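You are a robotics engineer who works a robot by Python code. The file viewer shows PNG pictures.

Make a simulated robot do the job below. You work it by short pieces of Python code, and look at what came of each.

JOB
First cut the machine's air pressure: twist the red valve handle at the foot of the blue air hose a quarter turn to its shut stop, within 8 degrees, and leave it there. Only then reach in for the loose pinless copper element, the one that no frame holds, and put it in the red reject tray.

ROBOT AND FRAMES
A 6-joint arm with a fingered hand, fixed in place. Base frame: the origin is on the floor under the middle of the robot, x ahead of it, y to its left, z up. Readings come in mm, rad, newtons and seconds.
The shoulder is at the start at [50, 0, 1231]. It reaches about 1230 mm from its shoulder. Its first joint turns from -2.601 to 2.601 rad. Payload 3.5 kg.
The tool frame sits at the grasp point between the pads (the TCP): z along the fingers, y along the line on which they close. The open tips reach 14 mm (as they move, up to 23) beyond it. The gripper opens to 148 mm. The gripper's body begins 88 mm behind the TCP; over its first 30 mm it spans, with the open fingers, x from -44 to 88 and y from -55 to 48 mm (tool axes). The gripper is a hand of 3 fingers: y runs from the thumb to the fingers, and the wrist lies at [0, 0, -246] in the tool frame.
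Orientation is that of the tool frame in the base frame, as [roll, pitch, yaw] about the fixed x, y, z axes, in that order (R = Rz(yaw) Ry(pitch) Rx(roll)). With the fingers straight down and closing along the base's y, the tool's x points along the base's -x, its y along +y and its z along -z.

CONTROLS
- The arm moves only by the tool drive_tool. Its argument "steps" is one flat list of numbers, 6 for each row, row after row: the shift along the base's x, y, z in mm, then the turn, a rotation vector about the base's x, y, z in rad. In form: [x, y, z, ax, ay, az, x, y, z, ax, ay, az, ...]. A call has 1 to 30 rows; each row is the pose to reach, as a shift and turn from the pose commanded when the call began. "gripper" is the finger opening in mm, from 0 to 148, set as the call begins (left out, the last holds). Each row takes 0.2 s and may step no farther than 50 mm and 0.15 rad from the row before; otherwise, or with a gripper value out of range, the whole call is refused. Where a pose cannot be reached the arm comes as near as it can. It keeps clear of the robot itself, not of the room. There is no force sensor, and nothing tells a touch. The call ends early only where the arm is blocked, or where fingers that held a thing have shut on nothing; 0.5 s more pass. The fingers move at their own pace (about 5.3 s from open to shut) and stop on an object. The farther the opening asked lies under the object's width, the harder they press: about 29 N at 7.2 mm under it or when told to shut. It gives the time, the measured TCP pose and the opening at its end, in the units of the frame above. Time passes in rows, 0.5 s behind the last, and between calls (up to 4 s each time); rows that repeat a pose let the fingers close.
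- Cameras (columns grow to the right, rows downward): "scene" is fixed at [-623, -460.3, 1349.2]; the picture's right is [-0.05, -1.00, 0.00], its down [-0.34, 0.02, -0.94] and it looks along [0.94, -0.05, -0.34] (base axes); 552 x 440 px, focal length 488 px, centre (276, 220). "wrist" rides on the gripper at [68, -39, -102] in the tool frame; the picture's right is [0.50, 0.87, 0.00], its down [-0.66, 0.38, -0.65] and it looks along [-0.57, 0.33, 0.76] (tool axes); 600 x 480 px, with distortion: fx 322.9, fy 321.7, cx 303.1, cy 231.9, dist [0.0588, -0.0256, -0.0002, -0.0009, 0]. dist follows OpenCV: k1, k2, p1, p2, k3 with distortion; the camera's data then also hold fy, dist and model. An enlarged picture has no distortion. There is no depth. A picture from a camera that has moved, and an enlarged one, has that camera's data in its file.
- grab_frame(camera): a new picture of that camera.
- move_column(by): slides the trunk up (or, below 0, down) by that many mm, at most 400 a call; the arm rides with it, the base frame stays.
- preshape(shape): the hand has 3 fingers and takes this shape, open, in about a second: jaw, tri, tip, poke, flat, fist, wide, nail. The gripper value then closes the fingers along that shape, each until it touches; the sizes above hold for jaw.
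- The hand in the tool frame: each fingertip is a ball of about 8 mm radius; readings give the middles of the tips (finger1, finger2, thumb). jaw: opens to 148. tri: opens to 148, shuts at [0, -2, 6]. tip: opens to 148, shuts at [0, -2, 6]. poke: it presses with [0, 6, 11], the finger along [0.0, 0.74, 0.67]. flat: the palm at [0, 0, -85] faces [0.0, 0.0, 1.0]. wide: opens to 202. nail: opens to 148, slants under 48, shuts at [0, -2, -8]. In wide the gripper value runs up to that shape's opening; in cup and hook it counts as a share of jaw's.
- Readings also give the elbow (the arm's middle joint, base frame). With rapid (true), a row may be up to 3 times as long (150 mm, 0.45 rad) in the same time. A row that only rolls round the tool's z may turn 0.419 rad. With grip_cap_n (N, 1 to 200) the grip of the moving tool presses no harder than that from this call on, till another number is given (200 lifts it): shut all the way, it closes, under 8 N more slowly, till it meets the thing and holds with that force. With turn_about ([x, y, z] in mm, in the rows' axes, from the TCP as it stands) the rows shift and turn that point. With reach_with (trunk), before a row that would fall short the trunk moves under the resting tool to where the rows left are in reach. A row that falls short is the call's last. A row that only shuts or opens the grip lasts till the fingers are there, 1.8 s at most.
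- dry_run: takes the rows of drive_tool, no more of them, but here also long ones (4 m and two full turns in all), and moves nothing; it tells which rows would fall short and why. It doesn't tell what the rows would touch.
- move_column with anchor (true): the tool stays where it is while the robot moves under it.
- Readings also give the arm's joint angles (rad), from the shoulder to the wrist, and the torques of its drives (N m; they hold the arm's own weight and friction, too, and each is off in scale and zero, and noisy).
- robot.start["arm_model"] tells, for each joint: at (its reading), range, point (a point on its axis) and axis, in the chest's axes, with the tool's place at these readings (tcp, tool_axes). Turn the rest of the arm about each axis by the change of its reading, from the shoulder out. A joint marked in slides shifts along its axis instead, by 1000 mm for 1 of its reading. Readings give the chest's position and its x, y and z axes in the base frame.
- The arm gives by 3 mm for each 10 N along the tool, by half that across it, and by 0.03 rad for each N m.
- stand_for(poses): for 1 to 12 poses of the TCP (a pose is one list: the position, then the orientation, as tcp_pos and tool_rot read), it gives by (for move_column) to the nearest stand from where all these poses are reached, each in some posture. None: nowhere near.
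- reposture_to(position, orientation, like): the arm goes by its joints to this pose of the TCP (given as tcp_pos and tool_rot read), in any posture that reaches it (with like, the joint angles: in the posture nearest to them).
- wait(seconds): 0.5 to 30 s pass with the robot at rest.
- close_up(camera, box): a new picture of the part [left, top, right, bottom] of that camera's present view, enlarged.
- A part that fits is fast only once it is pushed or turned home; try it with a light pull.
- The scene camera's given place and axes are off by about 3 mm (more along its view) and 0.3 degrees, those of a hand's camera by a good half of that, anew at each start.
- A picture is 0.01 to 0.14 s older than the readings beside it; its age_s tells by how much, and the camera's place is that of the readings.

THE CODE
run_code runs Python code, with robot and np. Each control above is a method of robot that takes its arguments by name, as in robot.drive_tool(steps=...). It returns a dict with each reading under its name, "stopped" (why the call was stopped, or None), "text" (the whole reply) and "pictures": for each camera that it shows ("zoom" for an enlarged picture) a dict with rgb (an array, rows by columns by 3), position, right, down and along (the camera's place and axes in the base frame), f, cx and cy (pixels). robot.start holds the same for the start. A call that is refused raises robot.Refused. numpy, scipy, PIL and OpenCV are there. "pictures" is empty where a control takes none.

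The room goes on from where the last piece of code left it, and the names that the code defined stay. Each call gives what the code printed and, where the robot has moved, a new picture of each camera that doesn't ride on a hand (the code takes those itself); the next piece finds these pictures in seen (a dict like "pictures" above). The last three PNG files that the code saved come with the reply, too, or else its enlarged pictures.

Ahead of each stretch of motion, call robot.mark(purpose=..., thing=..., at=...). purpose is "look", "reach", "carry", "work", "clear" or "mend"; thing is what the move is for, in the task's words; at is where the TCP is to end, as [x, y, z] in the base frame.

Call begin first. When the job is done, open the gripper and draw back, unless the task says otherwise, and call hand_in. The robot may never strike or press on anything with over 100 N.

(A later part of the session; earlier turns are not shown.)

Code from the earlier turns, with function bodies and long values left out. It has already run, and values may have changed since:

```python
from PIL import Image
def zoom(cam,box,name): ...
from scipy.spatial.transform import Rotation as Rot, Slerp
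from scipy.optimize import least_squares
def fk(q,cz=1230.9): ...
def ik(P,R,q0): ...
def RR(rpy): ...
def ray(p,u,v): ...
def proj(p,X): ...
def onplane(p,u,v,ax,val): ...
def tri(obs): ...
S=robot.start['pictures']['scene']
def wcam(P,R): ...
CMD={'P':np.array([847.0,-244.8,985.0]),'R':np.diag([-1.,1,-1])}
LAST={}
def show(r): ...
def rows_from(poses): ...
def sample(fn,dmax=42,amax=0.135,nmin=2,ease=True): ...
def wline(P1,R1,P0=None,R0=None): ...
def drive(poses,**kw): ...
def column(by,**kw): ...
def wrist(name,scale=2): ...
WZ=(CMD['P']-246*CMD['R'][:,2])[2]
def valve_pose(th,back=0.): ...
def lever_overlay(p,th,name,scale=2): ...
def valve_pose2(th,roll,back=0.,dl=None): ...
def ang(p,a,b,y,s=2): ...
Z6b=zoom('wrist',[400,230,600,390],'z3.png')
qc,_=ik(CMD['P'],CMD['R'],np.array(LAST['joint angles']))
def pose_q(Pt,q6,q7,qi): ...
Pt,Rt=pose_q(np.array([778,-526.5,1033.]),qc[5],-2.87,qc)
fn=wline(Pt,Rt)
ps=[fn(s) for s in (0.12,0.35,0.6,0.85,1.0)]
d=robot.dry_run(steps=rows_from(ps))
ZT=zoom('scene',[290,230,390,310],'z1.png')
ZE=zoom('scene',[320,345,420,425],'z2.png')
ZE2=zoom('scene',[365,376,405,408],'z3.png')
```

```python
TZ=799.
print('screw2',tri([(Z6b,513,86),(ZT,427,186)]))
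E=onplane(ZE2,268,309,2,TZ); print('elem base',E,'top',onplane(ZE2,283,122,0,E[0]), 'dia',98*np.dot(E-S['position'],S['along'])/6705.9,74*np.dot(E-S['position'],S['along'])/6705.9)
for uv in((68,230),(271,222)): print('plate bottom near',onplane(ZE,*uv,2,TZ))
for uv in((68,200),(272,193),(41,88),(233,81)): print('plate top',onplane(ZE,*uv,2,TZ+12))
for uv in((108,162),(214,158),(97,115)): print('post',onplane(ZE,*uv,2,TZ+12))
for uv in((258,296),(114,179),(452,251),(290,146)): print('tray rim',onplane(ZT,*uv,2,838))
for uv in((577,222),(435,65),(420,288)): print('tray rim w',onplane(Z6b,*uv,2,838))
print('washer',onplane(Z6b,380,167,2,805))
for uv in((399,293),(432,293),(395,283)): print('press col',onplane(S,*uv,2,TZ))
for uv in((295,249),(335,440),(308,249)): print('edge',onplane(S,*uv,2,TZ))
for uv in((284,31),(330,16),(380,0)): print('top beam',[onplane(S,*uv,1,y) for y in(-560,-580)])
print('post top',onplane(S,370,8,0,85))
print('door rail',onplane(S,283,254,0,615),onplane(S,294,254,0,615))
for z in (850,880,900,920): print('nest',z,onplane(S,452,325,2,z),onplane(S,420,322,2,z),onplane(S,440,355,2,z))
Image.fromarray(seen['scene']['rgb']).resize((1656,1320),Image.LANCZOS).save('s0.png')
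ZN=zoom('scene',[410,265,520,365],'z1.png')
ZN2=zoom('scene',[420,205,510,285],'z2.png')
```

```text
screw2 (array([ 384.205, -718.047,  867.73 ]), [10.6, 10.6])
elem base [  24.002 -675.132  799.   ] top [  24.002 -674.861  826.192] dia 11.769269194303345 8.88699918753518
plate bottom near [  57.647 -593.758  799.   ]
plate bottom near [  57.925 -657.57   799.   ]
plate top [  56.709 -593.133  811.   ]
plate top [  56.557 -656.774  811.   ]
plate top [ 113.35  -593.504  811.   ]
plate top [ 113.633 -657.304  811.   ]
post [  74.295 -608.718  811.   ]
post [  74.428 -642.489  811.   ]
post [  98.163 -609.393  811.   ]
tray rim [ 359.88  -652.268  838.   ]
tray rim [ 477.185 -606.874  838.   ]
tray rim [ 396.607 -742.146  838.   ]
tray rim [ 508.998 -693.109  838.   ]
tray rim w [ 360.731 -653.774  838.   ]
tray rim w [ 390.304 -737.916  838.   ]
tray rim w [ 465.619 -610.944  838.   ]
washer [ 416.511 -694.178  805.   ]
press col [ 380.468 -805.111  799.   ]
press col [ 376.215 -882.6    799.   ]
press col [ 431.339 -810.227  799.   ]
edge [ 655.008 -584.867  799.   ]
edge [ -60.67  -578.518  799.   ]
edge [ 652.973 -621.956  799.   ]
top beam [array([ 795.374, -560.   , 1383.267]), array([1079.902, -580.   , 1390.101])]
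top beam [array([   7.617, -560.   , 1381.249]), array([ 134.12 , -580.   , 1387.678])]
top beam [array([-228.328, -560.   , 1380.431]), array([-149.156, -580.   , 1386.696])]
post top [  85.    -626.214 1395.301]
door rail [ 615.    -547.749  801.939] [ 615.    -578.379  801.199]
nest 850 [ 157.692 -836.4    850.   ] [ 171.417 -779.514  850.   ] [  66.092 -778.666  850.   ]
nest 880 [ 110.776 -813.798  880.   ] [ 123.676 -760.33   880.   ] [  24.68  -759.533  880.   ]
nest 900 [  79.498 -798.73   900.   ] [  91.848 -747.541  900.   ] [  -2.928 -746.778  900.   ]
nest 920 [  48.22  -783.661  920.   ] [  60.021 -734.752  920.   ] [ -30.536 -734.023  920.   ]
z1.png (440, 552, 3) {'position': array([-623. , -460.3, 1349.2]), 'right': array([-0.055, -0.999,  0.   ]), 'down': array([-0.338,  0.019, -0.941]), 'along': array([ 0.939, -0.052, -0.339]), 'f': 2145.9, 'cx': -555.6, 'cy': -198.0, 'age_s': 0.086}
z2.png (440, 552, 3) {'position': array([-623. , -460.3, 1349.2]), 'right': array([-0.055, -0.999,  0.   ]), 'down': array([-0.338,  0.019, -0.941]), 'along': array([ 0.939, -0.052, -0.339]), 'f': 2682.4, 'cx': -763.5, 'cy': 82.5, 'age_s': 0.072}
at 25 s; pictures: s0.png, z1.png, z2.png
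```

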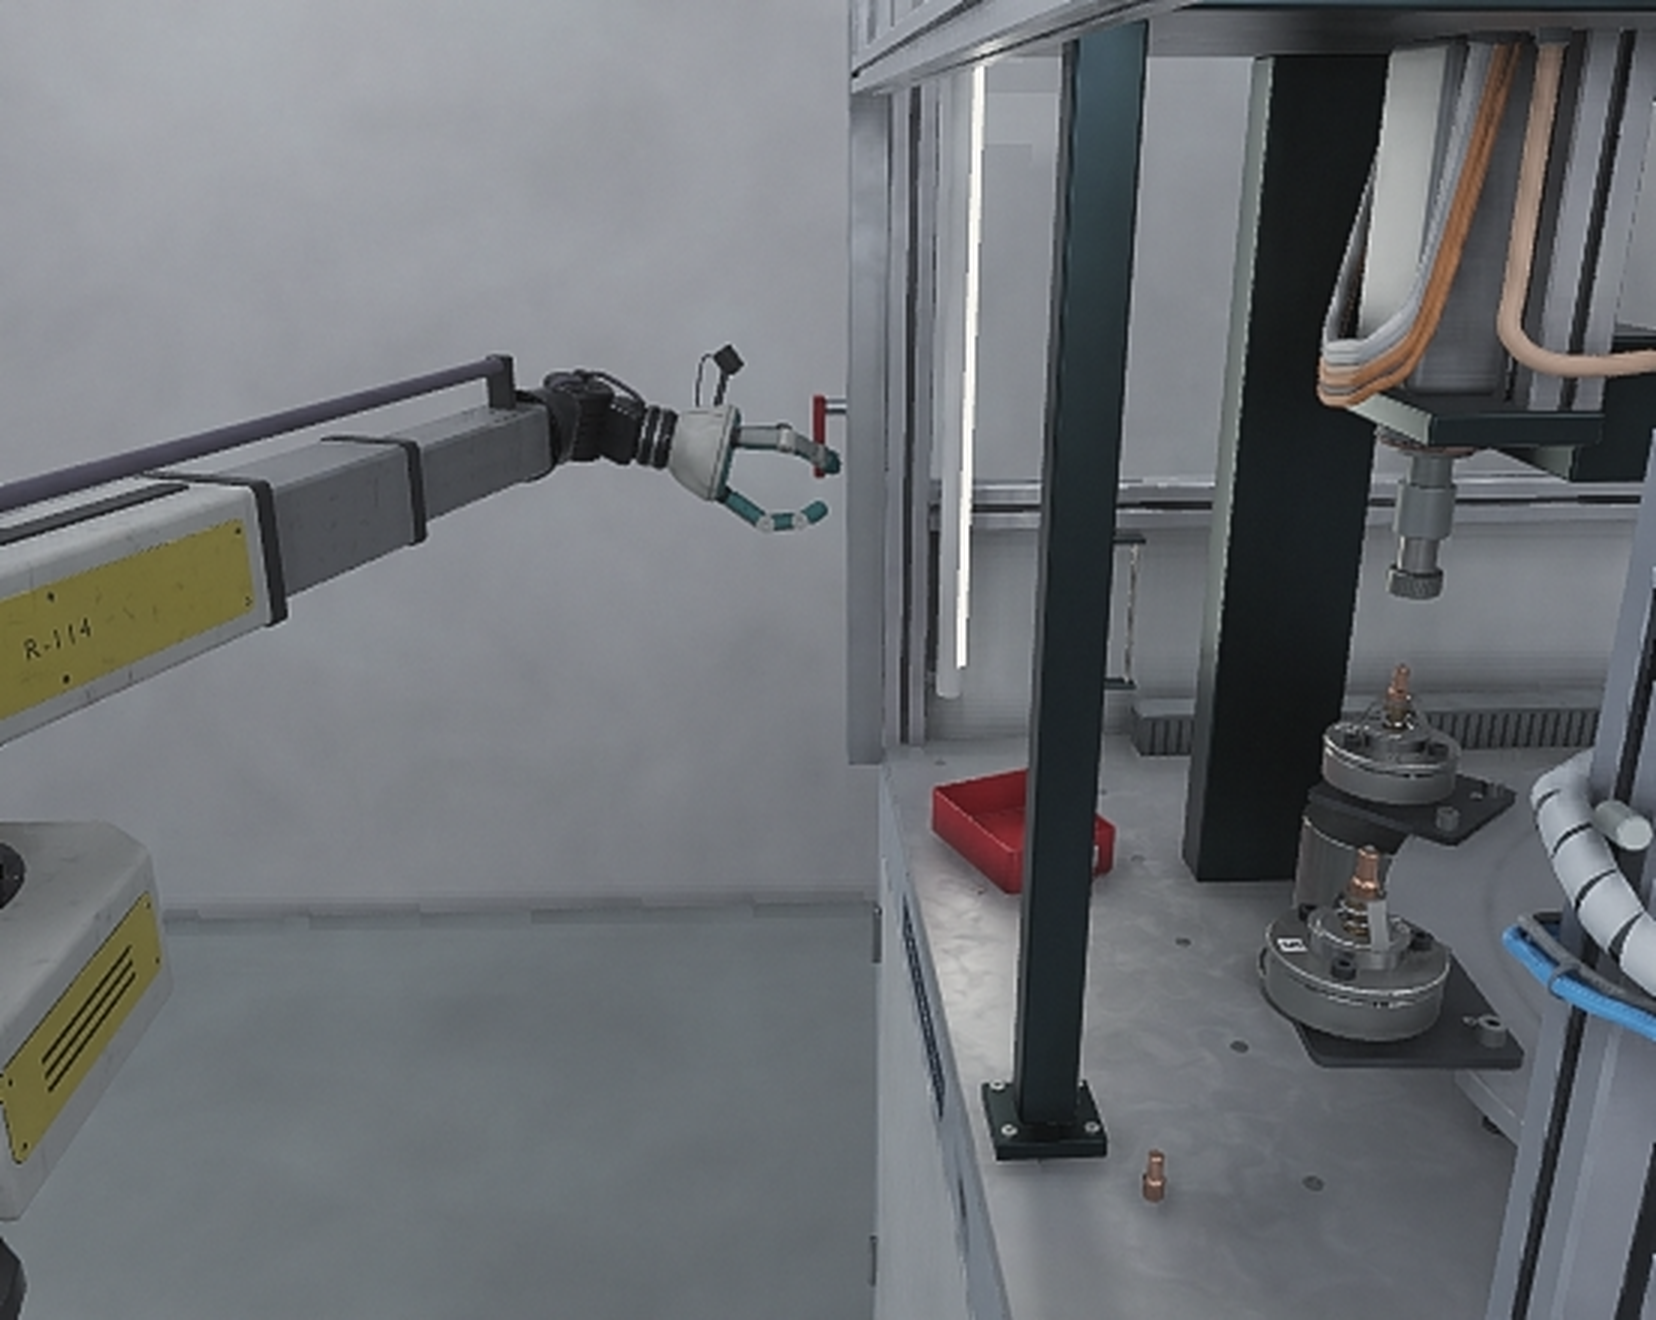

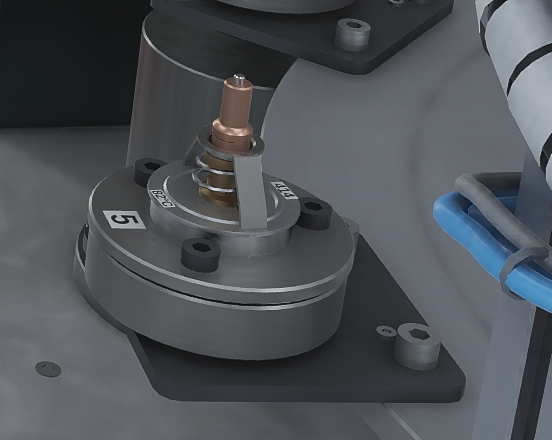

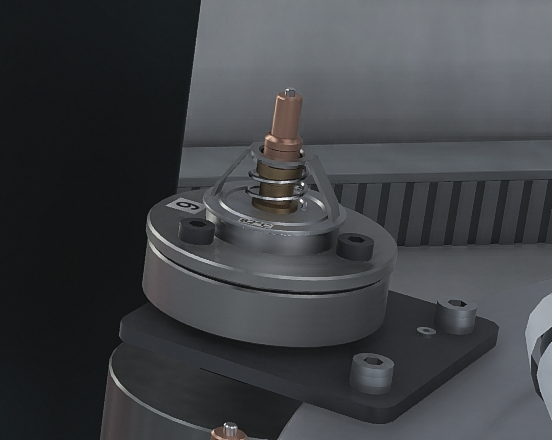

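```python
ZV_shut=zoom('scene',[250,120,305,164],'z3.png')
Pa,Ra=CMD['P'].copy(),CMD['R'].copy()
offs=[(6,0,0),(16,0,0),(21,3,0),(22,16,0),(22,38,0),(18,60,0),(12,74,0)]
ps=[(Pa+np.array(o,float),Ra) for o in offs]
d=robot.dry_run(steps=rows_from(ps)); print(d['text'])
if 'short' not in d['text']:
    robot.mark(purpose='clear',thing='red valve handle',at=[float(x) for x in ps[-1][0]])
    r=drive(ps,gripper=66); W9=wrist('w3.png'); lever_overlay(W9,[(-82,(255,255,0)),(-90,(0,255,0))],'w3.png'); ZV2=zoom('scene',[250,120,305,164],'z2.png')
```

```text
z3.png (440, 552, 3) {'position': array([-623. , -460.3, 1349.2]), 'right': array([-0.055, -0.999,  0.   ]), 'down': array([-0.338,  0.019, -0.941]), 'along': array([ 0.939, -0.052, -0.339]), 'f': 4877.0, 'cx': 261.0, 'cy': 1000.0, 'age_s': 0.063}
every row is in reach
fingertips at the last pose, as now bent (base frame): [[767.0, -462.0, 1050.0], [785.0, -449.0, 1004.0], [823.0, -463.0, 1044.0]]
stopped None | t 29.5 P [789.4, -452.6, 1032.1] rot [-2.224, -1.133, -2.582] gap 67.4
 q [0.279, 0.0, 0.15, 0.19, -1.304, -1.347, -2.848] tau [0.42, -0.1, 0.31, 0.25, -0.72, -0.04, 0.0] chest [-0.2, -1.0, 1095.6] tips [[34.6, 21.5, 6.6], [-35.3, 20.1, 6.1], [0.3, -41.6, 4.8]]
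z2.png (440, 552, 3) {'position': array([-623. , -460.3, 1349.2]), 'right': array([-0.055, -0.999,  0.   ]), 'down': array([-0.338,  0.019, -0.941]), 'along': array([ 0.939, -0.052, -0.339]), 'f': 4877.0, 'cx': 261.0, 'cy': 1000.0, 'age_s': 0.095}
at 30 s; pictures: scene, z3.png, w3.png, z2.png
```

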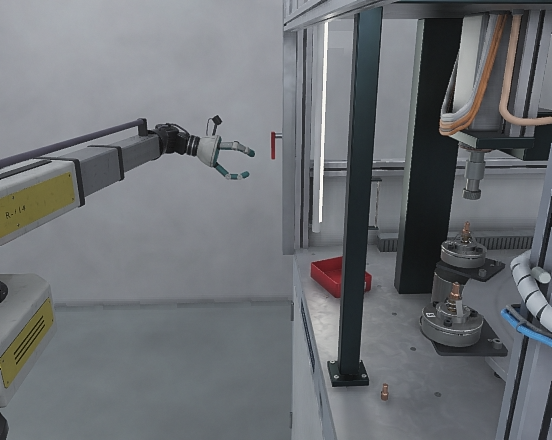

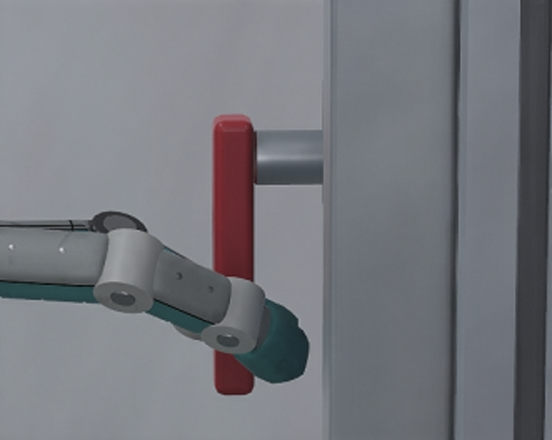

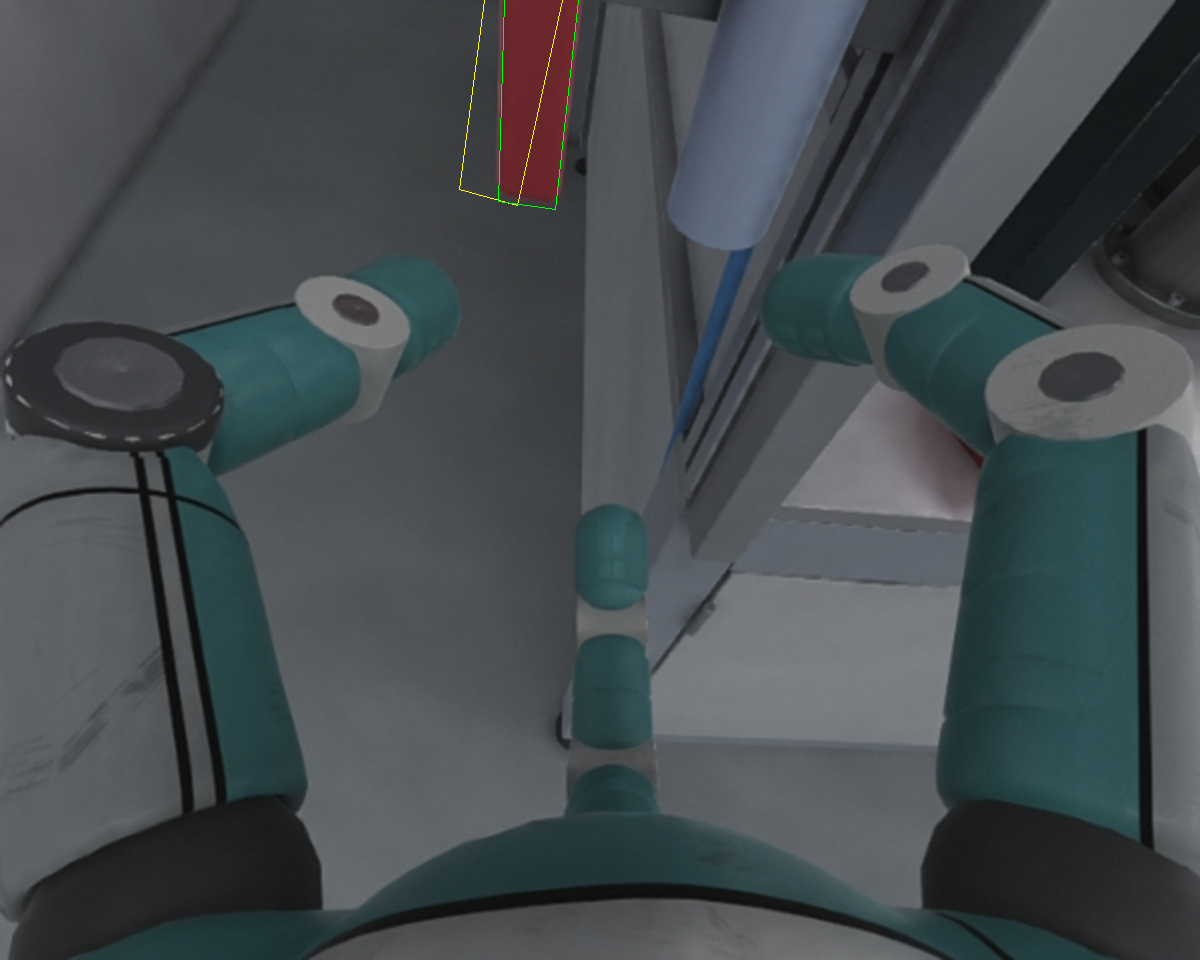

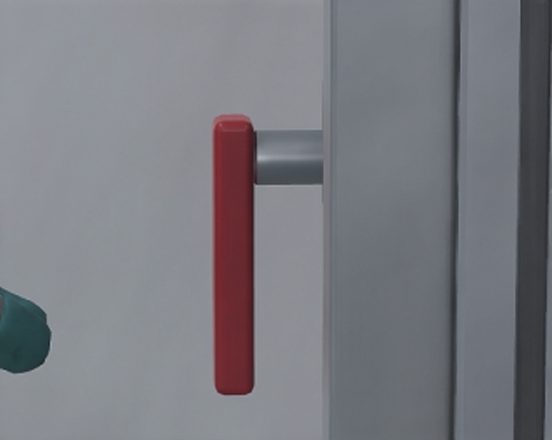

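```python
def Rdown(psi,tilt=0.,tdir=0.):
    psi,tilt,tdir=np.radians([psi,tilt,tdir])
    x=np.array([np.cos(psi),np.sin(psi),0]);z=np.array([0,0,-1.]);R=np.array([x,np.cross(z,x),z]).T
    ax=np.cross(z,[np.cos(tdir),np.sin(tdir),0]); return Rot.from_rotvec(ax*tilt).as_matrix()@R
def spheres(P,R,gap=55):
    out=[];rt=gap/2+8
    for ph in np.radians([30,150,-90]):
        u=np.array([np.cos(ph),np.sin(ph),0])
        for rr,zz,s in((rt,6,9),(rt+7,-12,11),((rt+7+32+0.65*rt)/2,-28,11),(32+0.65*rt,-44,13),(36+0.3*rt,-66,11)): out.append((P+R@(u*rr+[0,0,zz]),s,'finger'))
    for zz,s in((-110,50),(-140,42),(-180,35),(-215,42),(-246,48)): out.append((P+R@np.array([0,0,zz]),s,'body'))
    out.append((P+R@np.array([76,-44,-114.]),26,'cam'))
    W=P-246*R[:,2];a=W-np.array([50,0,W[2]]);L=np.linalg.norm(a);a/=L
    for k in range(40,300,40): out.append((W-a*k,50,'arm'))
    return out
BOX={'post':([72,-643,799],[99,-607,1400]),'brk':([72,-662,1080],[99,-640,1160]),'plate':([57,-658,799],[114,-593,815]),'table':([-700,-1500,0],[660,-577,799]),'rail':([600,-625,790],[700,-546,1400]),'valve':([700,-620,1000],[890,-525,1160]),'nest':([30,-880,840],[180,-752,960]),'presscol':([375,-885,799],[440,-803,1400]),'beam':([-700,-620,1375],[700,-545,1500])}
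def clear(ps,gap=55):
    best={}
    for i,(P,R) in enumerate(ps):
        for c,s,n in spheres(P,R,gap):
            for k,(lo,hi) in BOX.items():
                d=np.linalg.norm(np.maximum(0,np.maximum(np.array(lo)-c,c-np.array(hi))))-s
                if k not in best or d<best[k][0]: best[k]=(round(float(d)),i,n)
    return {k:v for k,v in best.items() if v[0]<90}
def bez(pts):
    pts=np.array(pts,float)
    def b(t):
        p=pts.copy()
        while len(p)>1: p=p[:-1]*(1-t)+p[1:]*t
        return p[0]
    T=np.linspace(0,1,201);C=np.array([b(t) for t in T]);L=np.r_[0,np.cumsum(np.linalg.norm(np.diff(C,axis=0),axis=1))];L/=L[-1]
    return lambda s: b(np.interp(s,L,T))
def sm(s,a=0,b=1):
    t=np.clip((s-a)/(b-a),0,1); return t*t*(3-2*t)
Wa=CMD['P']-246*CMD['R'][:,2]; Ra=CMD['R'].copy(); Rb=Rdown(115)
cur=bez([Wa,[450,-330,WZ],[120,-470,WZ],[-25,-420,WZ],[-25,-560,WZ]])
sl=Slerp([0,1],Rot.from_matrix([Ra,Rb]))
def fn(s):
    t=min(1,s/0.8); R=sl(1-(1-t)**1.7).as_matrix(); return cur(s)+246*R[:,2],R
ps=sample(fn,dmax=46); print(len(ps),clear(ps,66))
q=np.array(LAST['joint angles'])
for P,R in ps:
    q,W=ik(P,R,q); print(P.round(),W.round(),q)
print(proj(wcam(*ps[-1]),E+[0,0,13]))
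print(robot.dry_run(steps=rows_from(ps[:30]))['text'])
```

```text
40 {'post': (38, 39, 'finger'), 'brk': (78, 39, 'body'), 'plate': (48, 39, 'finger'), 'table': (36, 38, 'finger'), 'rail': (56, 4, 'finger'), 'valve': (37, 3, 'finger')}
[ 779. -453. 1031.] [ 796. -217. 1096.] [ 0.283  0.     0.169  0.169 -1.296 -1.367 -2.821]
[ 748. -456. 1024.] [ 779. -223. 1096.] [ 0.296  0.     0.161  0.161 -1.268 -1.414 -2.751]
[ 707. -457. 1013.] [ 756. -230. 1096.] [ 0.315  0.     0.151  0.151 -1.225 -1.472 -2.66 ]
[ 669. -456. 1002.] [ 733. -238. 1096.] [ 0.336  0.     0.142  0.142 -1.178 -1.523 -2.571]
[ 633. -454.  990.] [ 710. -246. 1096.] [ 0.357  0.     0.132  0.132 -1.126 -1.567 -2.483]
[ 599. -451.  978.] [ 687. -254. 1096.] [ 0.379  0.     0.123  0.123 -1.071 -1.605 -2.398]
[ 567. -447.  966.] [ 663. -262. 1096.] [ 0.403  0.     0.114  0.114 -1.013 -1.636 -2.315]
[ 538. -442.  954.] [ 640. -269. 1096.] [ 0.428  0.     0.105  0.105 -0.953 -1.66  -2.234]
[ 510. -437.  943.] [ 617. -277. 1096.] [ 0.455  0.     0.096  0.096 -0.892 -1.678 -2.157]
[ 485. -432.  931.] [ 594. -285. 1096.] [ 0.483  0.     0.087  0.087 -0.831 -1.69  -2.084]
[ 461. -426.  921.] [ 571. -293. 1096.] [ 0.512  0.     0.079  0.079 -0.77  -1.696 -2.016]
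[ 439. -421.  911.] [ 548. -301. 1096.] [ 0.543  0.     0.071  0.071 -0.71  -1.698 -1.952]
[ 419. -416.  902.] [ 525. -309. 1096.] [ 0.576  0.     0.063  0.063 -0.652 -1.695 -1.894]
[ 400. -412.  894.] [ 502. -317. 1096.] [ 0.611  0.     0.056  0.056 -0.595 -1.689 -1.842]
[ 382. -408.  886.] [ 479. -324. 1096.] [ 0.647  0.     0.049  0.049 -0.539 -1.68  -1.796]
[ 365. -405.  880.] [ 456. -332. 1096.] [ 0.686  0.     0.042  0.042 -0.486 -1.67  -1.756]
[ 348. -403.  874.] [ 433. -340. 1096.] [ 0.726  0.     0.036  0.036 -0.436 -1.657 -1.723]
[ 332. -401.  869.] [ 410. -347. 1096.] [ 0.768  0.     0.03   0.03  -0.387 -1.644 -1.696]
[ 317. -401.  865.] [ 387. -355. 1096.] [ 0.812  0.     0.025  0.025 -0.341 -1.631 -1.676]
[ 301. -400.  861.] [ 363. -362. 1096.] [ 0.858  0.     0.02   0.02  -0.296 -1.618 -1.662]
[ 286. -401.  858.] [ 340. -370. 1096.] [ 0.905  0.     0.015  0.015 -0.255 -1.606 -1.654]
[ 271. -402.  856.] [ 317. -377. 1096.] [ 0.955  0.     0.011  0.011 -0.215 -1.596 -1.652]
[ 255. -404.  854.] [ 294. -384. 1096.] [ 1.005  0.     0.007  0.007 -0.179 -1.586 -1.657]
[ 239. -407.  853.] [ 270. -391. 1096.] [ 1.058  0.     0.005  0.005 -0.144 -1.579 -1.667]
[ 222. -410.  852.] [ 247. -398. 1096.] [ 1.111  0.     0.002  0.002 -0.113 -1.573 -1.682]
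[ 205. -414.  851.] [ 224. -405. 1096.] [ 1.166  0.     0.     0.    -0.085 -1.569 -1.703]
[ 187. -418.  850.] [ 200. -412. 1096.] [ 1.221  0.    -0.001 -0.001 -0.06  -1.567 -1.728]
[ 168. -423.  850.] [ 177. -419. 1096.] [ 1.276  0.    -0.001 -0.001 -0.038 -1.567 -1.759]
[ 149. -428.  850.] [ 154. -426. 1096.] [ 1.332  0.    -0.001 -0.001 -0.021 -1.568 -1.794]
[ 128. -434.  850.] [ 130. -433. 1096.] [ 1.387  0.     0.     0.    -0.008 -1.569 -1.834]
[ 107. -440.  850.] [ 107. -440. 1096.] [ 1.442  0.     0.002  0.002 -0.001 -1.571 -1.879]
[  84. -448.  850.] [  84. -448. 1096.] [ 1.495  0.     0.005  0.005 -0.    -1.571 -1.931]
[  61. -456.  850.] [  61. -456. 1096.] [ 1.546  0.     0.008  0.008  0.    -1.571 -1.983]
[  39. -466.  850.] [  39. -466. 1096.] [ 1.595  0.     0.013  0.013  0.    -1.571 -2.031]
[  18. -478.  850.] [  18. -478. 1096.] [ 1.639  0.     0.019  0.019  0.    -1.571 -2.075]
[  -1. -493.  850.] [  -1. -493. 1096.] [ 1.675  0.     0.028  0.028  0.    -1.571 -2.111]
[ -16. -513.  850.] [ -16. -513. 1096.] [ 1.698  0.     0.038  0.038  0.    -1.571 -2.134]
[ -23. -536.  850.] [ -23. -536. 1096.] [ 1.706  0.     0.05   0.05   0.    -1.571 -2.143]
[ -25. -554.  850.] [ -25. -554. 1096.] [ 1.705  0.     0.06   0.06   0.    -1.571 -2.142]
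[ -25. -560.  850.] [ -25. -560. 1096.] [ 1.704  0.     0.063  0.063  0.    -1.571 -2.14 ]
[208.356 298.316]
would fall short: row 25, 26, 27, 28, 29, 30 (row 25: joint 2, 3 at its end (1 is at the shoulder); short by 9.0 mm and 0.017 rad; no clear posture reaches the last pose from here; with reach_with the robot looks for a place from which the rows are in reach)
fingertips at the last pose, as now bent (base frame): [[132.0, -393.0, 844.0], [161.0, -456.0, 844.0], [91.0, -451.0, 845.0]]
at 30 s; pictures: scene
```

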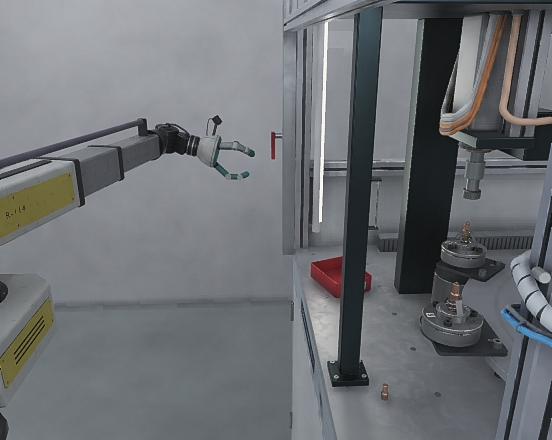

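```python
def even(fn,dm=46,am=0.135,n=300):
    T=np.linspace(0,1,n+1);ps=[fn(t) for t in T]
    c=[max(np.linalg.norm(ps[i+1][0]-ps[i][0])/dm,np.linalg.norm(ps[i+1][0]-246*ps[i+1][1][:,2]-ps[i][0]+246*ps[i][1][:,2])/dm,Rot.from_matrix(ps[i+1][1]@ps[i][1].T).magnitude()/am) for i in range(n)]
    L=np.r_[0,np.cumsum(c)];L/=L[-1]; return lambda s: fn(float(np.interp(s,L,T)))
qa,_=ik(CMD['P'],CMD['R'],np.array(LAST['joint angles']))
Wb=np.array([-25,-570,WZ]); qb,_=ik(Wb+246*Rb[:,2],Rb,np.array([0,0,0,0,0,-1.57,-2.1]))
cur=bez([Wa,[520,-290,WZ],[200,-520,WZ],[-25,-440,WZ],Wb])
def fn(s):
    W=cur(s); t=min(1,s/0.75); u=1-(1-t)**1.7
    q=qa+(qb-qa)*u; q[6]=qa[6]+(qb[6]-qa[6])*s; q[0]=np.arctan2(-W[1],W[0]-50)
    R=fk(q)[1]; return W+246*R[:,2],R
ps=sample(even(fn),dmax=46); print(len(ps),clear(ps,66))
q=qa
for P,R in ps:
    q,W=ik(P,R,q); print(P.round(),W.round(),q)
print(proj(wcam(*ps[-1]),E+[0,0,13]))
print(robot.dry_run(steps=rows_from(ps[:30]))['text'])
```

```text
24 {'post': (36, 23, 'finger'), 'brk': (72, 23, 'body'), 'plate': (47, 23, 'finger'), 'table': (36, 22, 'finger'), 'rail': (65, 3, 'finger'), 'valve': (46, 2, 'finger')}
[ 780. -453. 1027.] [ 794. -217. 1096.] [ 0.284  0.     0.168  0.168 -1.279 -1.355 -2.838]
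[ 751. -453. 1009.] [ 771. -224. 1096.] [ 0.301  0.     0.157  0.157 -1.201 -1.368 -2.819]
[ 712. -453.  986.] [ 738. -234. 1096.] [ 0.328  0.     0.144  0.144 -1.098 -1.385 -2.793]
[ 672. -451.  964.] [ 705. -246. 1096.] [ 0.359  0.     0.13   0.13  -0.995 -1.403 -2.766]
[ 632. -448.  943.] [ 671. -259. 1096.] [ 0.395  0.     0.116  0.116 -0.891 -1.42  -2.738]
[ 591. -443.  924.] [ 634. -273. 1096.] [ 0.437  0.     0.103  0.103 -0.787 -1.438 -2.708]
[ 550. -438.  907.] [ 597. -288. 1096.] [ 0.485  0.     0.089  0.089 -0.685 -1.455 -2.677]
[ 511. -433.  892.] [ 560. -304. 1096.] [ 0.537  0.     0.077  0.077 -0.588 -1.472 -2.646]
[ 473. -428.  880.] [ 522. -320. 1096.] [ 0.596  0.     0.065  0.065 -0.495 -1.487 -2.614]
[ 437. -423.  871.] [ 483. -336. 1096.] [ 0.66   0.     0.054  0.054 -0.408 -1.502 -2.582]
[ 401. -420.  863.] [ 444. -352. 1096.] [ 0.729  0.     0.044  0.044 -0.327 -1.516 -2.549]
[ 367. -418.  858.] [ 404. -368. 1096.] [ 0.805  0.     0.035  0.035 -0.253 -1.528 -2.516]
[ 334. -419.  854.] [ 364. -384. 1096.] [ 0.885  0.     0.028  0.028 -0.187 -1.539 -2.483]
[ 301. -422.  852.] [ 324. -399. 1096.] [ 0.97   0.     0.022  0.022 -0.129 -1.549 -2.45 ]
[ 267. -427.  851.] [ 282. -414. 1096.] [ 1.06   0.     0.018  0.018 -0.079 -1.557 -2.416]
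[ 232. -434.  850.] [ 241. -429. 1096.] [ 1.153  0.     0.015  0.015 -0.04  -1.564 -2.382]
[ 195. -444.  850.] [ 198. -443. 1096.] [ 1.249  0.     0.014  0.014 -0.012 -1.569 -2.348]
[ 154. -457.  850.] [ 154. -457. 1096.] [ 1.346  0.     0.014  0.014  0.    -1.571 -2.313]
[ 111. -470.  850.] [ 111. -470. 1096.] [ 1.442  0.     0.017  0.017  0.    -1.571 -2.278]
[  68. -484.  850.] [  68. -484. 1096.] [ 1.534  0.     0.022  0.022 -0.    -1.571 -2.243]
[  25. -501.  850.] [  25. -501. 1096.] [ 1.62   0.     0.031  0.031 -0.    -1.571 -2.208]
[ -11. -528.  850.] [ -11. -528. 1096.] [ 1.686  0.     0.046  0.046 -0.    -1.571 -2.173]
[ -24. -559.  850.] [ -24. -559. 1096.] [ 1.703  0.     0.062  0.062 -0.    -1.571 -2.147]
[ -25. -570.  850.] [ -25. -570. 1096.] [ 1.702  0.     0.068  0.068 -0.    -1.571 -2.138]
[218.847 293.065]
every row is in reach
fingertips at the last pose, as now bent (base frame): [[-21.0, -529.0, 844.0], [8.0, -593.0, 844.0], [-62.0, -587.0, 845.0]]
at 30 s; pictures: scene
```

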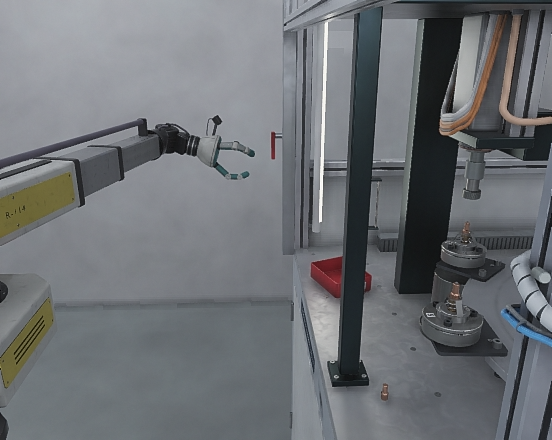

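```python
robot.mark(purpose='reach',thing='loose pinless copper element',at=[24.,-675.,824.])
r=drive(ps,gripper=48); WA=wrist('w1.png')
c=proj(WA,E+[0,0,13]); print(c)
ZA=zoom('wrist',[int(c[0]-60),int(c[1]-48),int(c[0]+60),int(c[1]+48)],'z1.png')
```

```text
stopped None | t 34.7 P [-25.3, -569.9, 849.9] rot [3.139, -0.002, 2.004] gap 47.6
 q [1.702, 0.0, 0.056, 0.079, 0.002, -1.573, -2.135] tau [-0.14, -0.1, -0.77, -0.46, -0.1, 0.08, 0.01] chest [-0.3, -1.1, 1095.5] tips [[27.3, 15.4, 5.6], [-27.3, 16.3, 6.5], [-0.5, -31.9, 6.2]]
[217.532 294.632]
z1.png (479, 600, 3) {'position': array([ -88.6, -524.1,  953.1]), 'right': array([0.577, 0.817, 0.003]), 'down': array([ 0.617, -0.438,  0.654]), 'along': array([ 0.535, -0.375, -0.757]), 'f': 1613.7, 'cx': 725.5, 'cy': -70.2, 'age_s': 0.022}
at 35 s; pictures: scene, w1.png, z1.png
```

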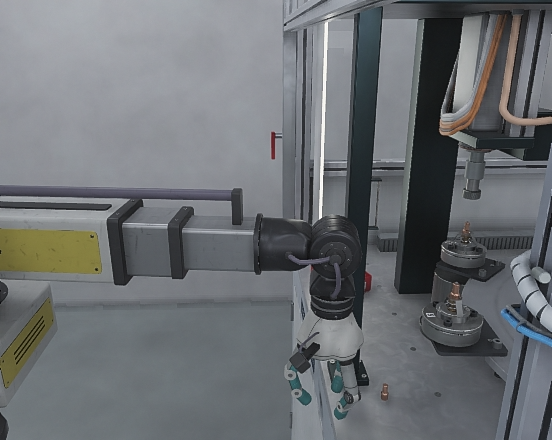

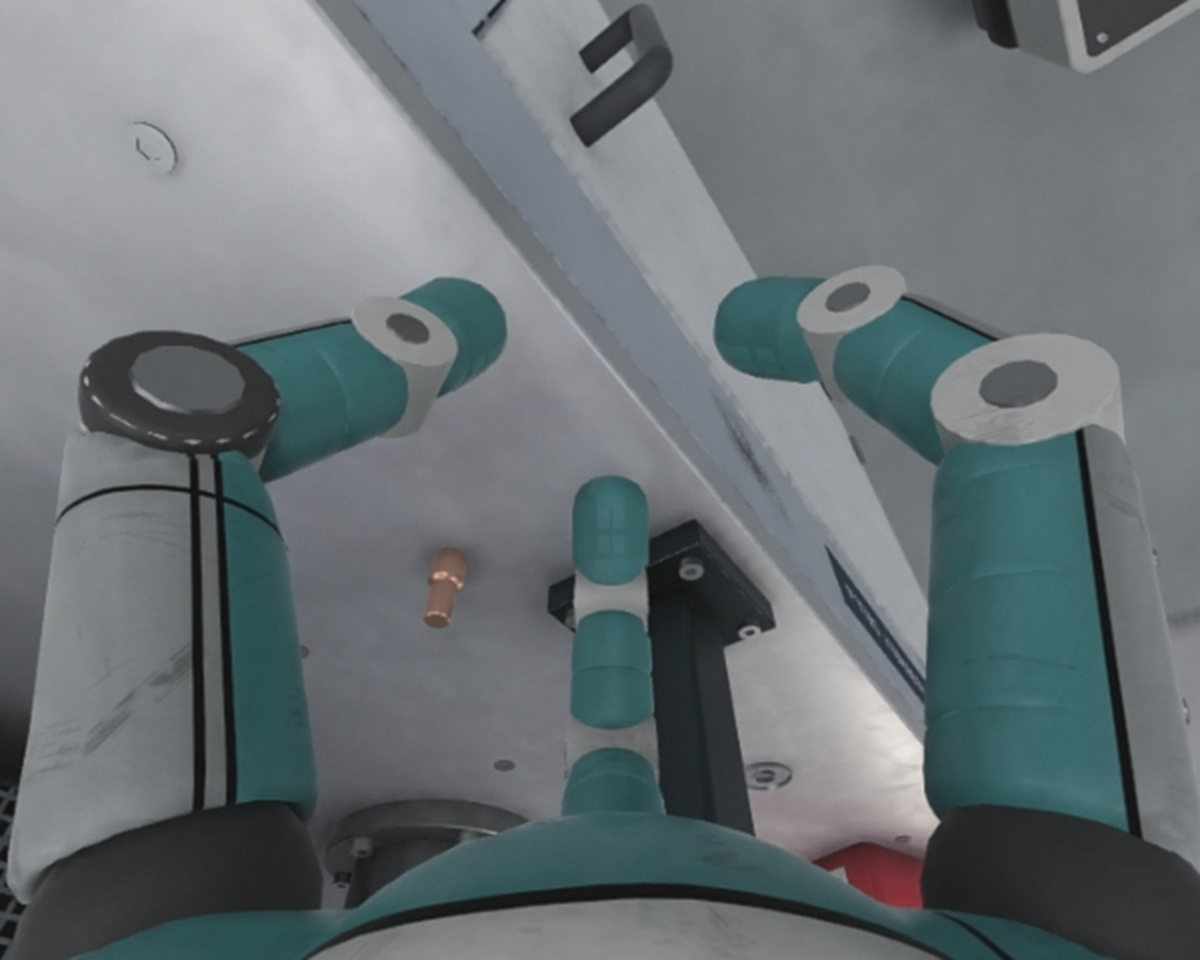

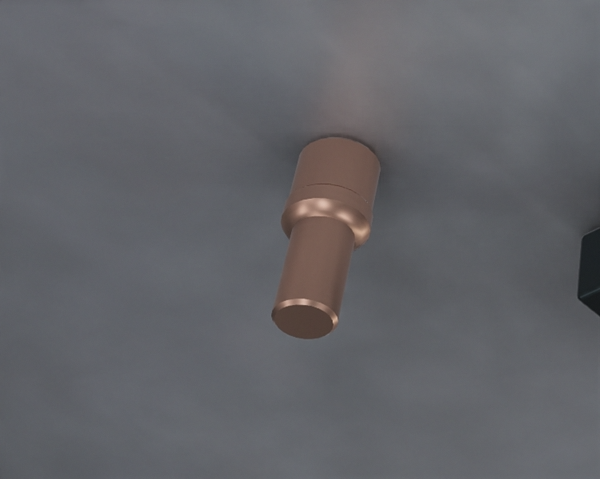

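```python
print('top',tri([(ZA,304,321),(ZE2,283,122)]))
print('base',tri([(ZA,340,162),(ZE2,268,309)]))
print('screw',tri([(WA,691/2,571/2),(ZE,91,175)]),tri([(WA,749/2,633/2),(ZE,69,93)]))
print('corner',tri([(WA,696/2,519/2),(ZE,68,230)]),tri([(ZA,582,236),(ZE,271,222)]))
print('washer',onplane(WA,769/2,776/2,2,802))
ET=tri([(ZA,304,321),(ZE2,283,122)])[0]
Rg=Rdown(115,10,0)
Gp=np.array([ET[0],ET[1],ET[2]-8.]); Pg=Gp-Rg@np.array([0,0,6.]); Wg=Pg-246*Rg[:,2]; print(Pg,Wg)
Ph=Pg+[0,0,WZ-Wg[2]]; print(Ph)
Wa=CMD['P']-246*CMD['R'][:,2]; Wh=Ph-246*Rg[:,2]
def fn(s):
    R=Rdown(115,10*s**2.2,0); return Wa+(Wh-Wa)*s+246*R[:,2],R
ps=sample(even(fn),dmax=25); print(len(ps),clear(ps,48),clear([(Pg,Rg)],48))
for P,R in ps: print(P.round(),min(np.linalg.norm(c-ET)-s for c,s,n in spheres(P,R,48)))
print(robot.dry_run(steps=rows_from(ps))['text'])
```

```text
top (array([  28.695, -676.398,  822.06 ]), [0.3, 0.3])
base (array([  28.651, -676.521,  794.247]), [0.7, 0.7])
screw (array([  79.355, -604.38 ,  801.542]), [0.7, 0.7]) (array([ 127.072, -605.404,  799.242]), [0.5, 0.5])
corner (array([  70.354, -595.685,  787.704]), [1.0, 1.0]) (array([  64.875, -659.466,  792.526]), [0.7, 0.7])
washer [ 243.551 -654.075  802.   ]
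[  27.653 -676.398  819.969] [ -15.064 -676.398 1062.232]
[  27.653 -676.398  853.737]
7 {'post': (22, 6, 'body'), 'brk': (33, 6, 'arm'), 'plate': (33, 6, 'finger'), 'table': (34, 4, 'finger'), 'nest': (29, 6, 'body')} {'post': (22, 0, 'body'), 'brk': (35, 0, 'arm'), 'plate': (17, 0, 'finger'), 'table': (1, 0, 'finger'), 'nest': (29, 0, 'body')}
[ -24. -576.  850.] 79.13666861118969
[ -21. -594.  850.] 62.792183707577706
[ -14. -617.  850.] 40.58067845528064
[  -2. -638.  851.] 22.457972718349343
[  12. -658.  852.] 19.359395557019873
[  24. -672.  853.] 29.994160372959513
[  28. -676.  854.] 28.794890701485727
every row is in reach
fingertips at the last pose, as now bent (base frame): [[32.0, -645.0, 848.0], [54.0, -694.0, 852.0], [0.0, -689.0, 843.0]]
at 35 s; pictures: scene
```

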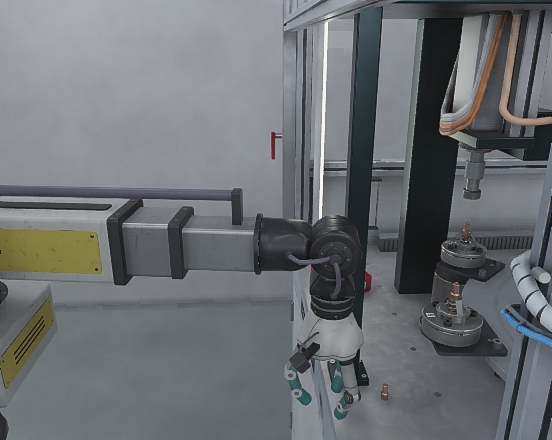

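```python
robot.mark(purpose='reach',thing='loose pinless copper element',at=[float(x) for x in Pg])
r=drive(ps); WB=wrist('w1.png')
c=proj(WB,ET-[0,0,13]); print(c)
ZB=zoom('wrist',[int(c[0]-60),int(c[1]-48),int(c[0]+60),int(c[1]+48)],'z1.png')
ZSB=zoom('scene',[320,320,450,424],'z2.png')
```

```text
stopped None | t 36.6 P [27.4, -673.6, 854.3] rot [2.988, 0.097, 1.992] gap 47.6
 q [1.67, 0.0, 0.105, 0.126, 0.182, -1.564, -2.1] tau [-0.36, -0.1, 10.55, 7.8, 0.51, 2.2, -0.1] chest [0.4, 0.8, 1095.9] tips [[27.3, 15.4, 5.6], [-27.3, 16.3, 6.5], [-0.5, -31.9, 6.2]]
[291.569 150.591]
z1.png (479, 600, 3) {'position': array([ -53.5, -625.5,  942.1]), 'right': array([0.572, 0.816, 0.084]), 'down': array([ 0.489, -0.421,  0.764]), 'along': array([ 0.659, -0.396, -0.639]), 'f': 1618.9, 'cx': 360.0, 'cy': 648.2, 'age_s': 0.031}
z2.png (440, 552, 3) {'position': array([-623. , -460.3, 1349.2]), 'right': array([-0.055, -0.999,  0.   ]), 'down': array([-0.338,  0.019, -0.941]), 'along': array([ 0.939, -0.052, -0.339]), 'f': 2063.4, 'cx': -185.2, 'cy': -423.1, 'age_s': 0.047}
at 37 s; pictures: scene, w1.png, z1.png, z2.png
```

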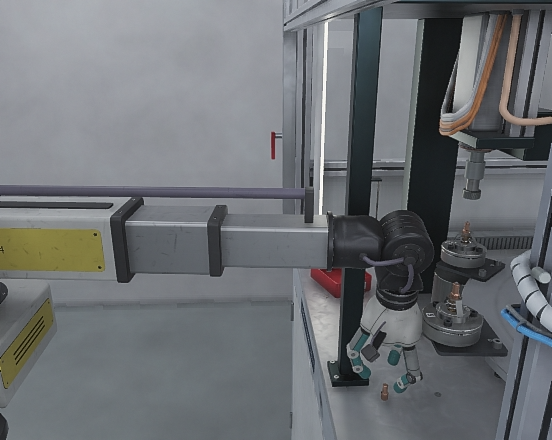

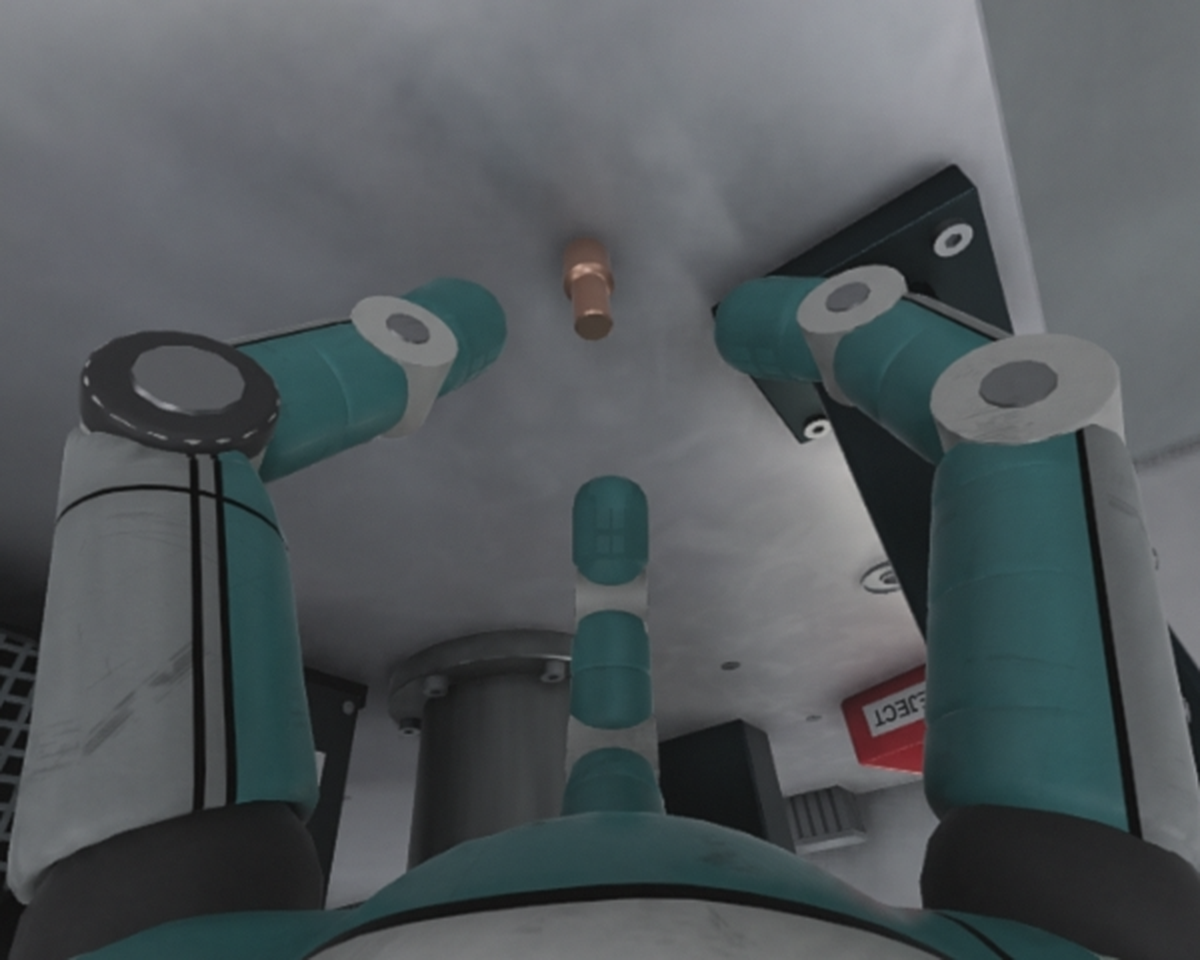

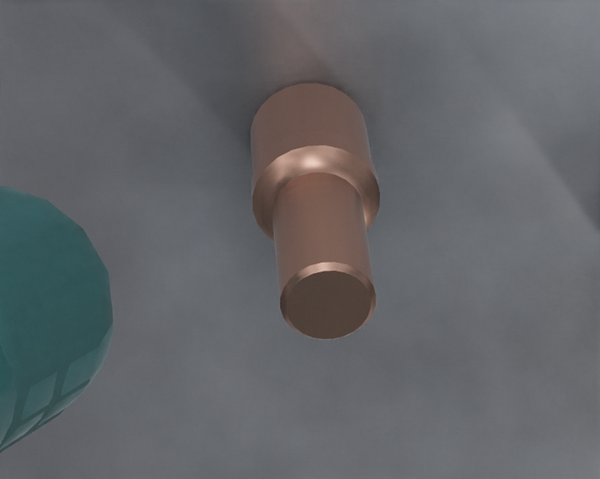

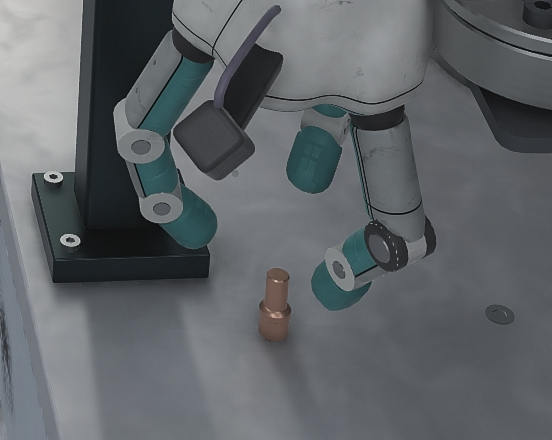

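```python
print('top ww',tri([(ZA,304,321),(ZB,328,304)]),'all',tri([(ZA,304,321),(ZB,328,304),(ZE2,283,122)]))
print('base ww',tri([(ZA,340,162),(ZB,308,131)]),'all',tri([(ZA,340,162),(ZB,308,131),(ZE2,268,309)]))
print('screw',tri([(WA,691/2,571/2),(WB,953/2,240/2)]),tri([(WA,691/2,571/2),(WB,953/2,240/2),(ZE,91,175)]))
print('corner',tri([(WA,696/2,519/2),(WB,955/2,164/2)]))
ZN3=zoom('scene',[410,265,520,365],'z1.png')
ZN4=zoom('scene',[370,280,470,360],'z2.png')
Image.fromarray(np.clip(np.abs(ZN3['rgb'].astype(int)-ZN['rgb'].astype(int))*4,0,255).astype(np.uint8)).save('diff.png')
for z in (910,920,930,940): print(z,onplane(ZN,222,226,2,z),onplane(ZN,88,208,2,z),onplane(ZN,356,240,2,z))
```

```text
top ww (array([  25.657, -672.532,  825.127]), [0.0, 0.0]) all (array([  27.318, -674.741,  823.142]), [0.1, 1.3, 1.3])
base ww (array([  25.429, -672.455,  797.719]), [0.0, 0.0]) all (array([  26.772, -674.516,  795.955]), [0.3, 1.4, 1.7])
screw (array([  67.197, -598.452,  811.83 ]), [0.1, 0.1]) (array([  66.279, -599.549,  812.659]), [1.4, 0.9, 2.3])
corner (array([  59.955, -590.617,  797.353]), [0.1, 0.1])
z1.png (440, 552, 3) {'position': array([-623. , -460.3, 1349.2]), 'right': array([-0.055, -0.999,  0.   ]), 'down': array([-0.338,  0.019, -0.941]), 'along': array([ 0.939, -0.052, -0.339]), 'f': 2145.9, 'cx': -555.6, 'cy': -198.0, 'age_s': 0.047}
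z2.png (440, 552, 3) {'position': array([-623. , -460.3, 1349.2]), 'right': array([-0.055, -0.999,  0.   ]), 'down': array([-0.338,  0.019, -0.941]), 'along': array([ 0.939, -0.052, -0.339]), 'f': 2682.4, 'cx': -516.0, 'cy': -330.0, 'age_s': 0.047}
910 [  90.614 -803.22   910.   ] [ 106.828 -755.61   910.   ] [  77.707 -850.734  910.   ]
920 [  74.366 -795.412  920.   ] [  90.211 -748.886  920.   ] [  61.753 -841.845  920.   ]
930 [  58.118 -787.605  930.   ] [  73.594 -742.162  930.   ] [  45.799 -832.955  930.   ]
940 [  41.87  -779.797  940.   ] [  56.976 -735.438  940.   ] [  29.844 -824.065  940.   ]
at 37 s; pictures: z1.png, z2.png, diff.png
```

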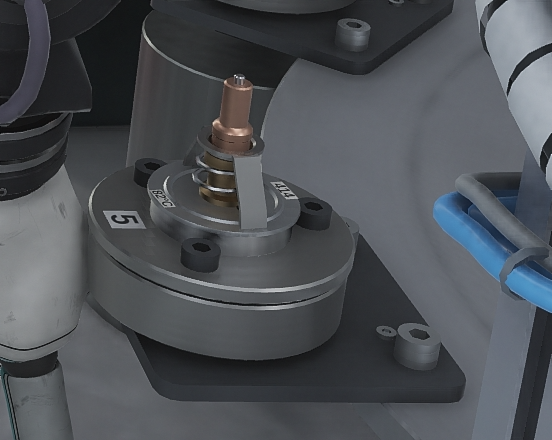

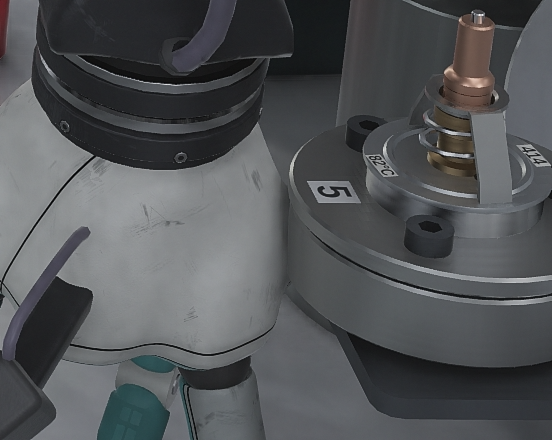

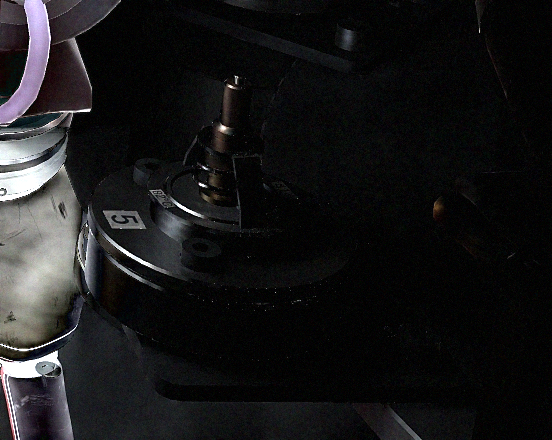

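```python
P=np.array(LAST['tcp_pos']);R=RR(LAST['tool_rot'])
for t in LAST['fingertips']: print(proj(WB,P+R@np.array(t))*2,proj(ZSB,P+R@np.array(t)))
for uv in((160,392),(130,340),(463,388)): print('plate',onplane(ZN,*uv,2,930))
BOX['nest']=([-45,-830,920],[55,-722,962])
ET=np.array([25.9,-672.8,824.8])
Rg=Rdown(115,12.2,-35)
Gp=np.array([ET[0],ET[1],ET[2]-8.]); Pg=Gp-Rg@np.array([0,0,6.]); Wg=Pg-246*Rg[:,2]; print(Pg,Wg)
Ph=Pg+[0,0,WZ-Wg[2]]; print(Ph,clear([(Ph,Rg),(Pg,Rg)],48))
ps=sample(wline(Ph,Rg),nmin=4)
d=robot.dry_run(steps=rows_from(ps)); print(d['text'])
if 'short' not in d['text']:
    robot.mark(purpose='mend',thing='loose pinless copper element',at=[float(x) for x in Ph])
    r=drive(ps,gripper=36); WC=wrist('w1.png')
    c=proj(WC,ET-[0,0,13]); print(c)
    ZC=zoom('wrist',[int(c[0]-60),int(c[1]-48),int(c[0]+60),int(c[1]+48)],'z1.png')
    ZSC=zoom('scene',[310,280,480,416],'z2.png')
```

```text
[747.506 341.92 ] [194.681 217.426]
[606.659 515.717] [305.143 166.606]
[457.289 342.026] [332.289 277.039]
plate [ -42.088 -726.495  930.   ]
plate [ -12.508 -727.201  930.   ]
plate [ -45.379 -826.499  930.   ]
[  24.861 -672.073  822.664] [ -17.723 -642.255 1063.109]
[  24.861 -672.073  855.556] {'post': (18, 0, 'body'), 'brk': (42, 0, 'body'), 'plate': (19, 1, 'finger'), 'table': (5, 1, 'finger'), 'nest': (13, 0, 'body')}
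every row is in reach
fingertips at the last pose, as now bent (base frame): [[29.0, -641.0, 846.0], [51.0, -690.0, 856.0], [-3.0, -686.0, 846.0]]
stopped None | t 37.7 P [24.2, -672.2, 856.1] rot [3.034, 0.188, 2.0] gap 34.0
 q [1.677, 0.0, 0.093, 0.113, 0.188, -1.466, -2.126] tau [-0.15, -0.1, 0.45, 0.28, 0.07, 0.12, -0.01] chest [0.5, 0.3, 1095.9] tips [[21.3, 12.0, 6.6], [-22.3, 11.3, 5.8], [-0.3, -25.5, 5.7]]
[305.347 144.158]
z1.png (479, 600, 3) {'position': array([ -56.2, -616.6,  939.1]), 'right': array([ 0.571,  0.821, -0.003]), 'down': array([ 0.493, -0.34 ,  0.801]), 'along': array([ 0.656, -0.459, -0.599]), 'f': 1620.0, 'cx': 290.3, 'cy': 678.3, 'age_s': 0.026}
z2.png (440, 552, 3) {'position': array([-623. , -460.3, 1349.2]), 'right': array([-0.055, -0.999,  0.   ]), 'down': array([-0.338,  0.019, -0.941]), 'along': array([ 0.939, -0.052, -0.339]), 'f': 1577.9, 'cx': -109.0, 'cy': -194.1, 'age_s': 0.076}
at 38 s; pictures: scene, w1.png, z1.png, z2.png
```

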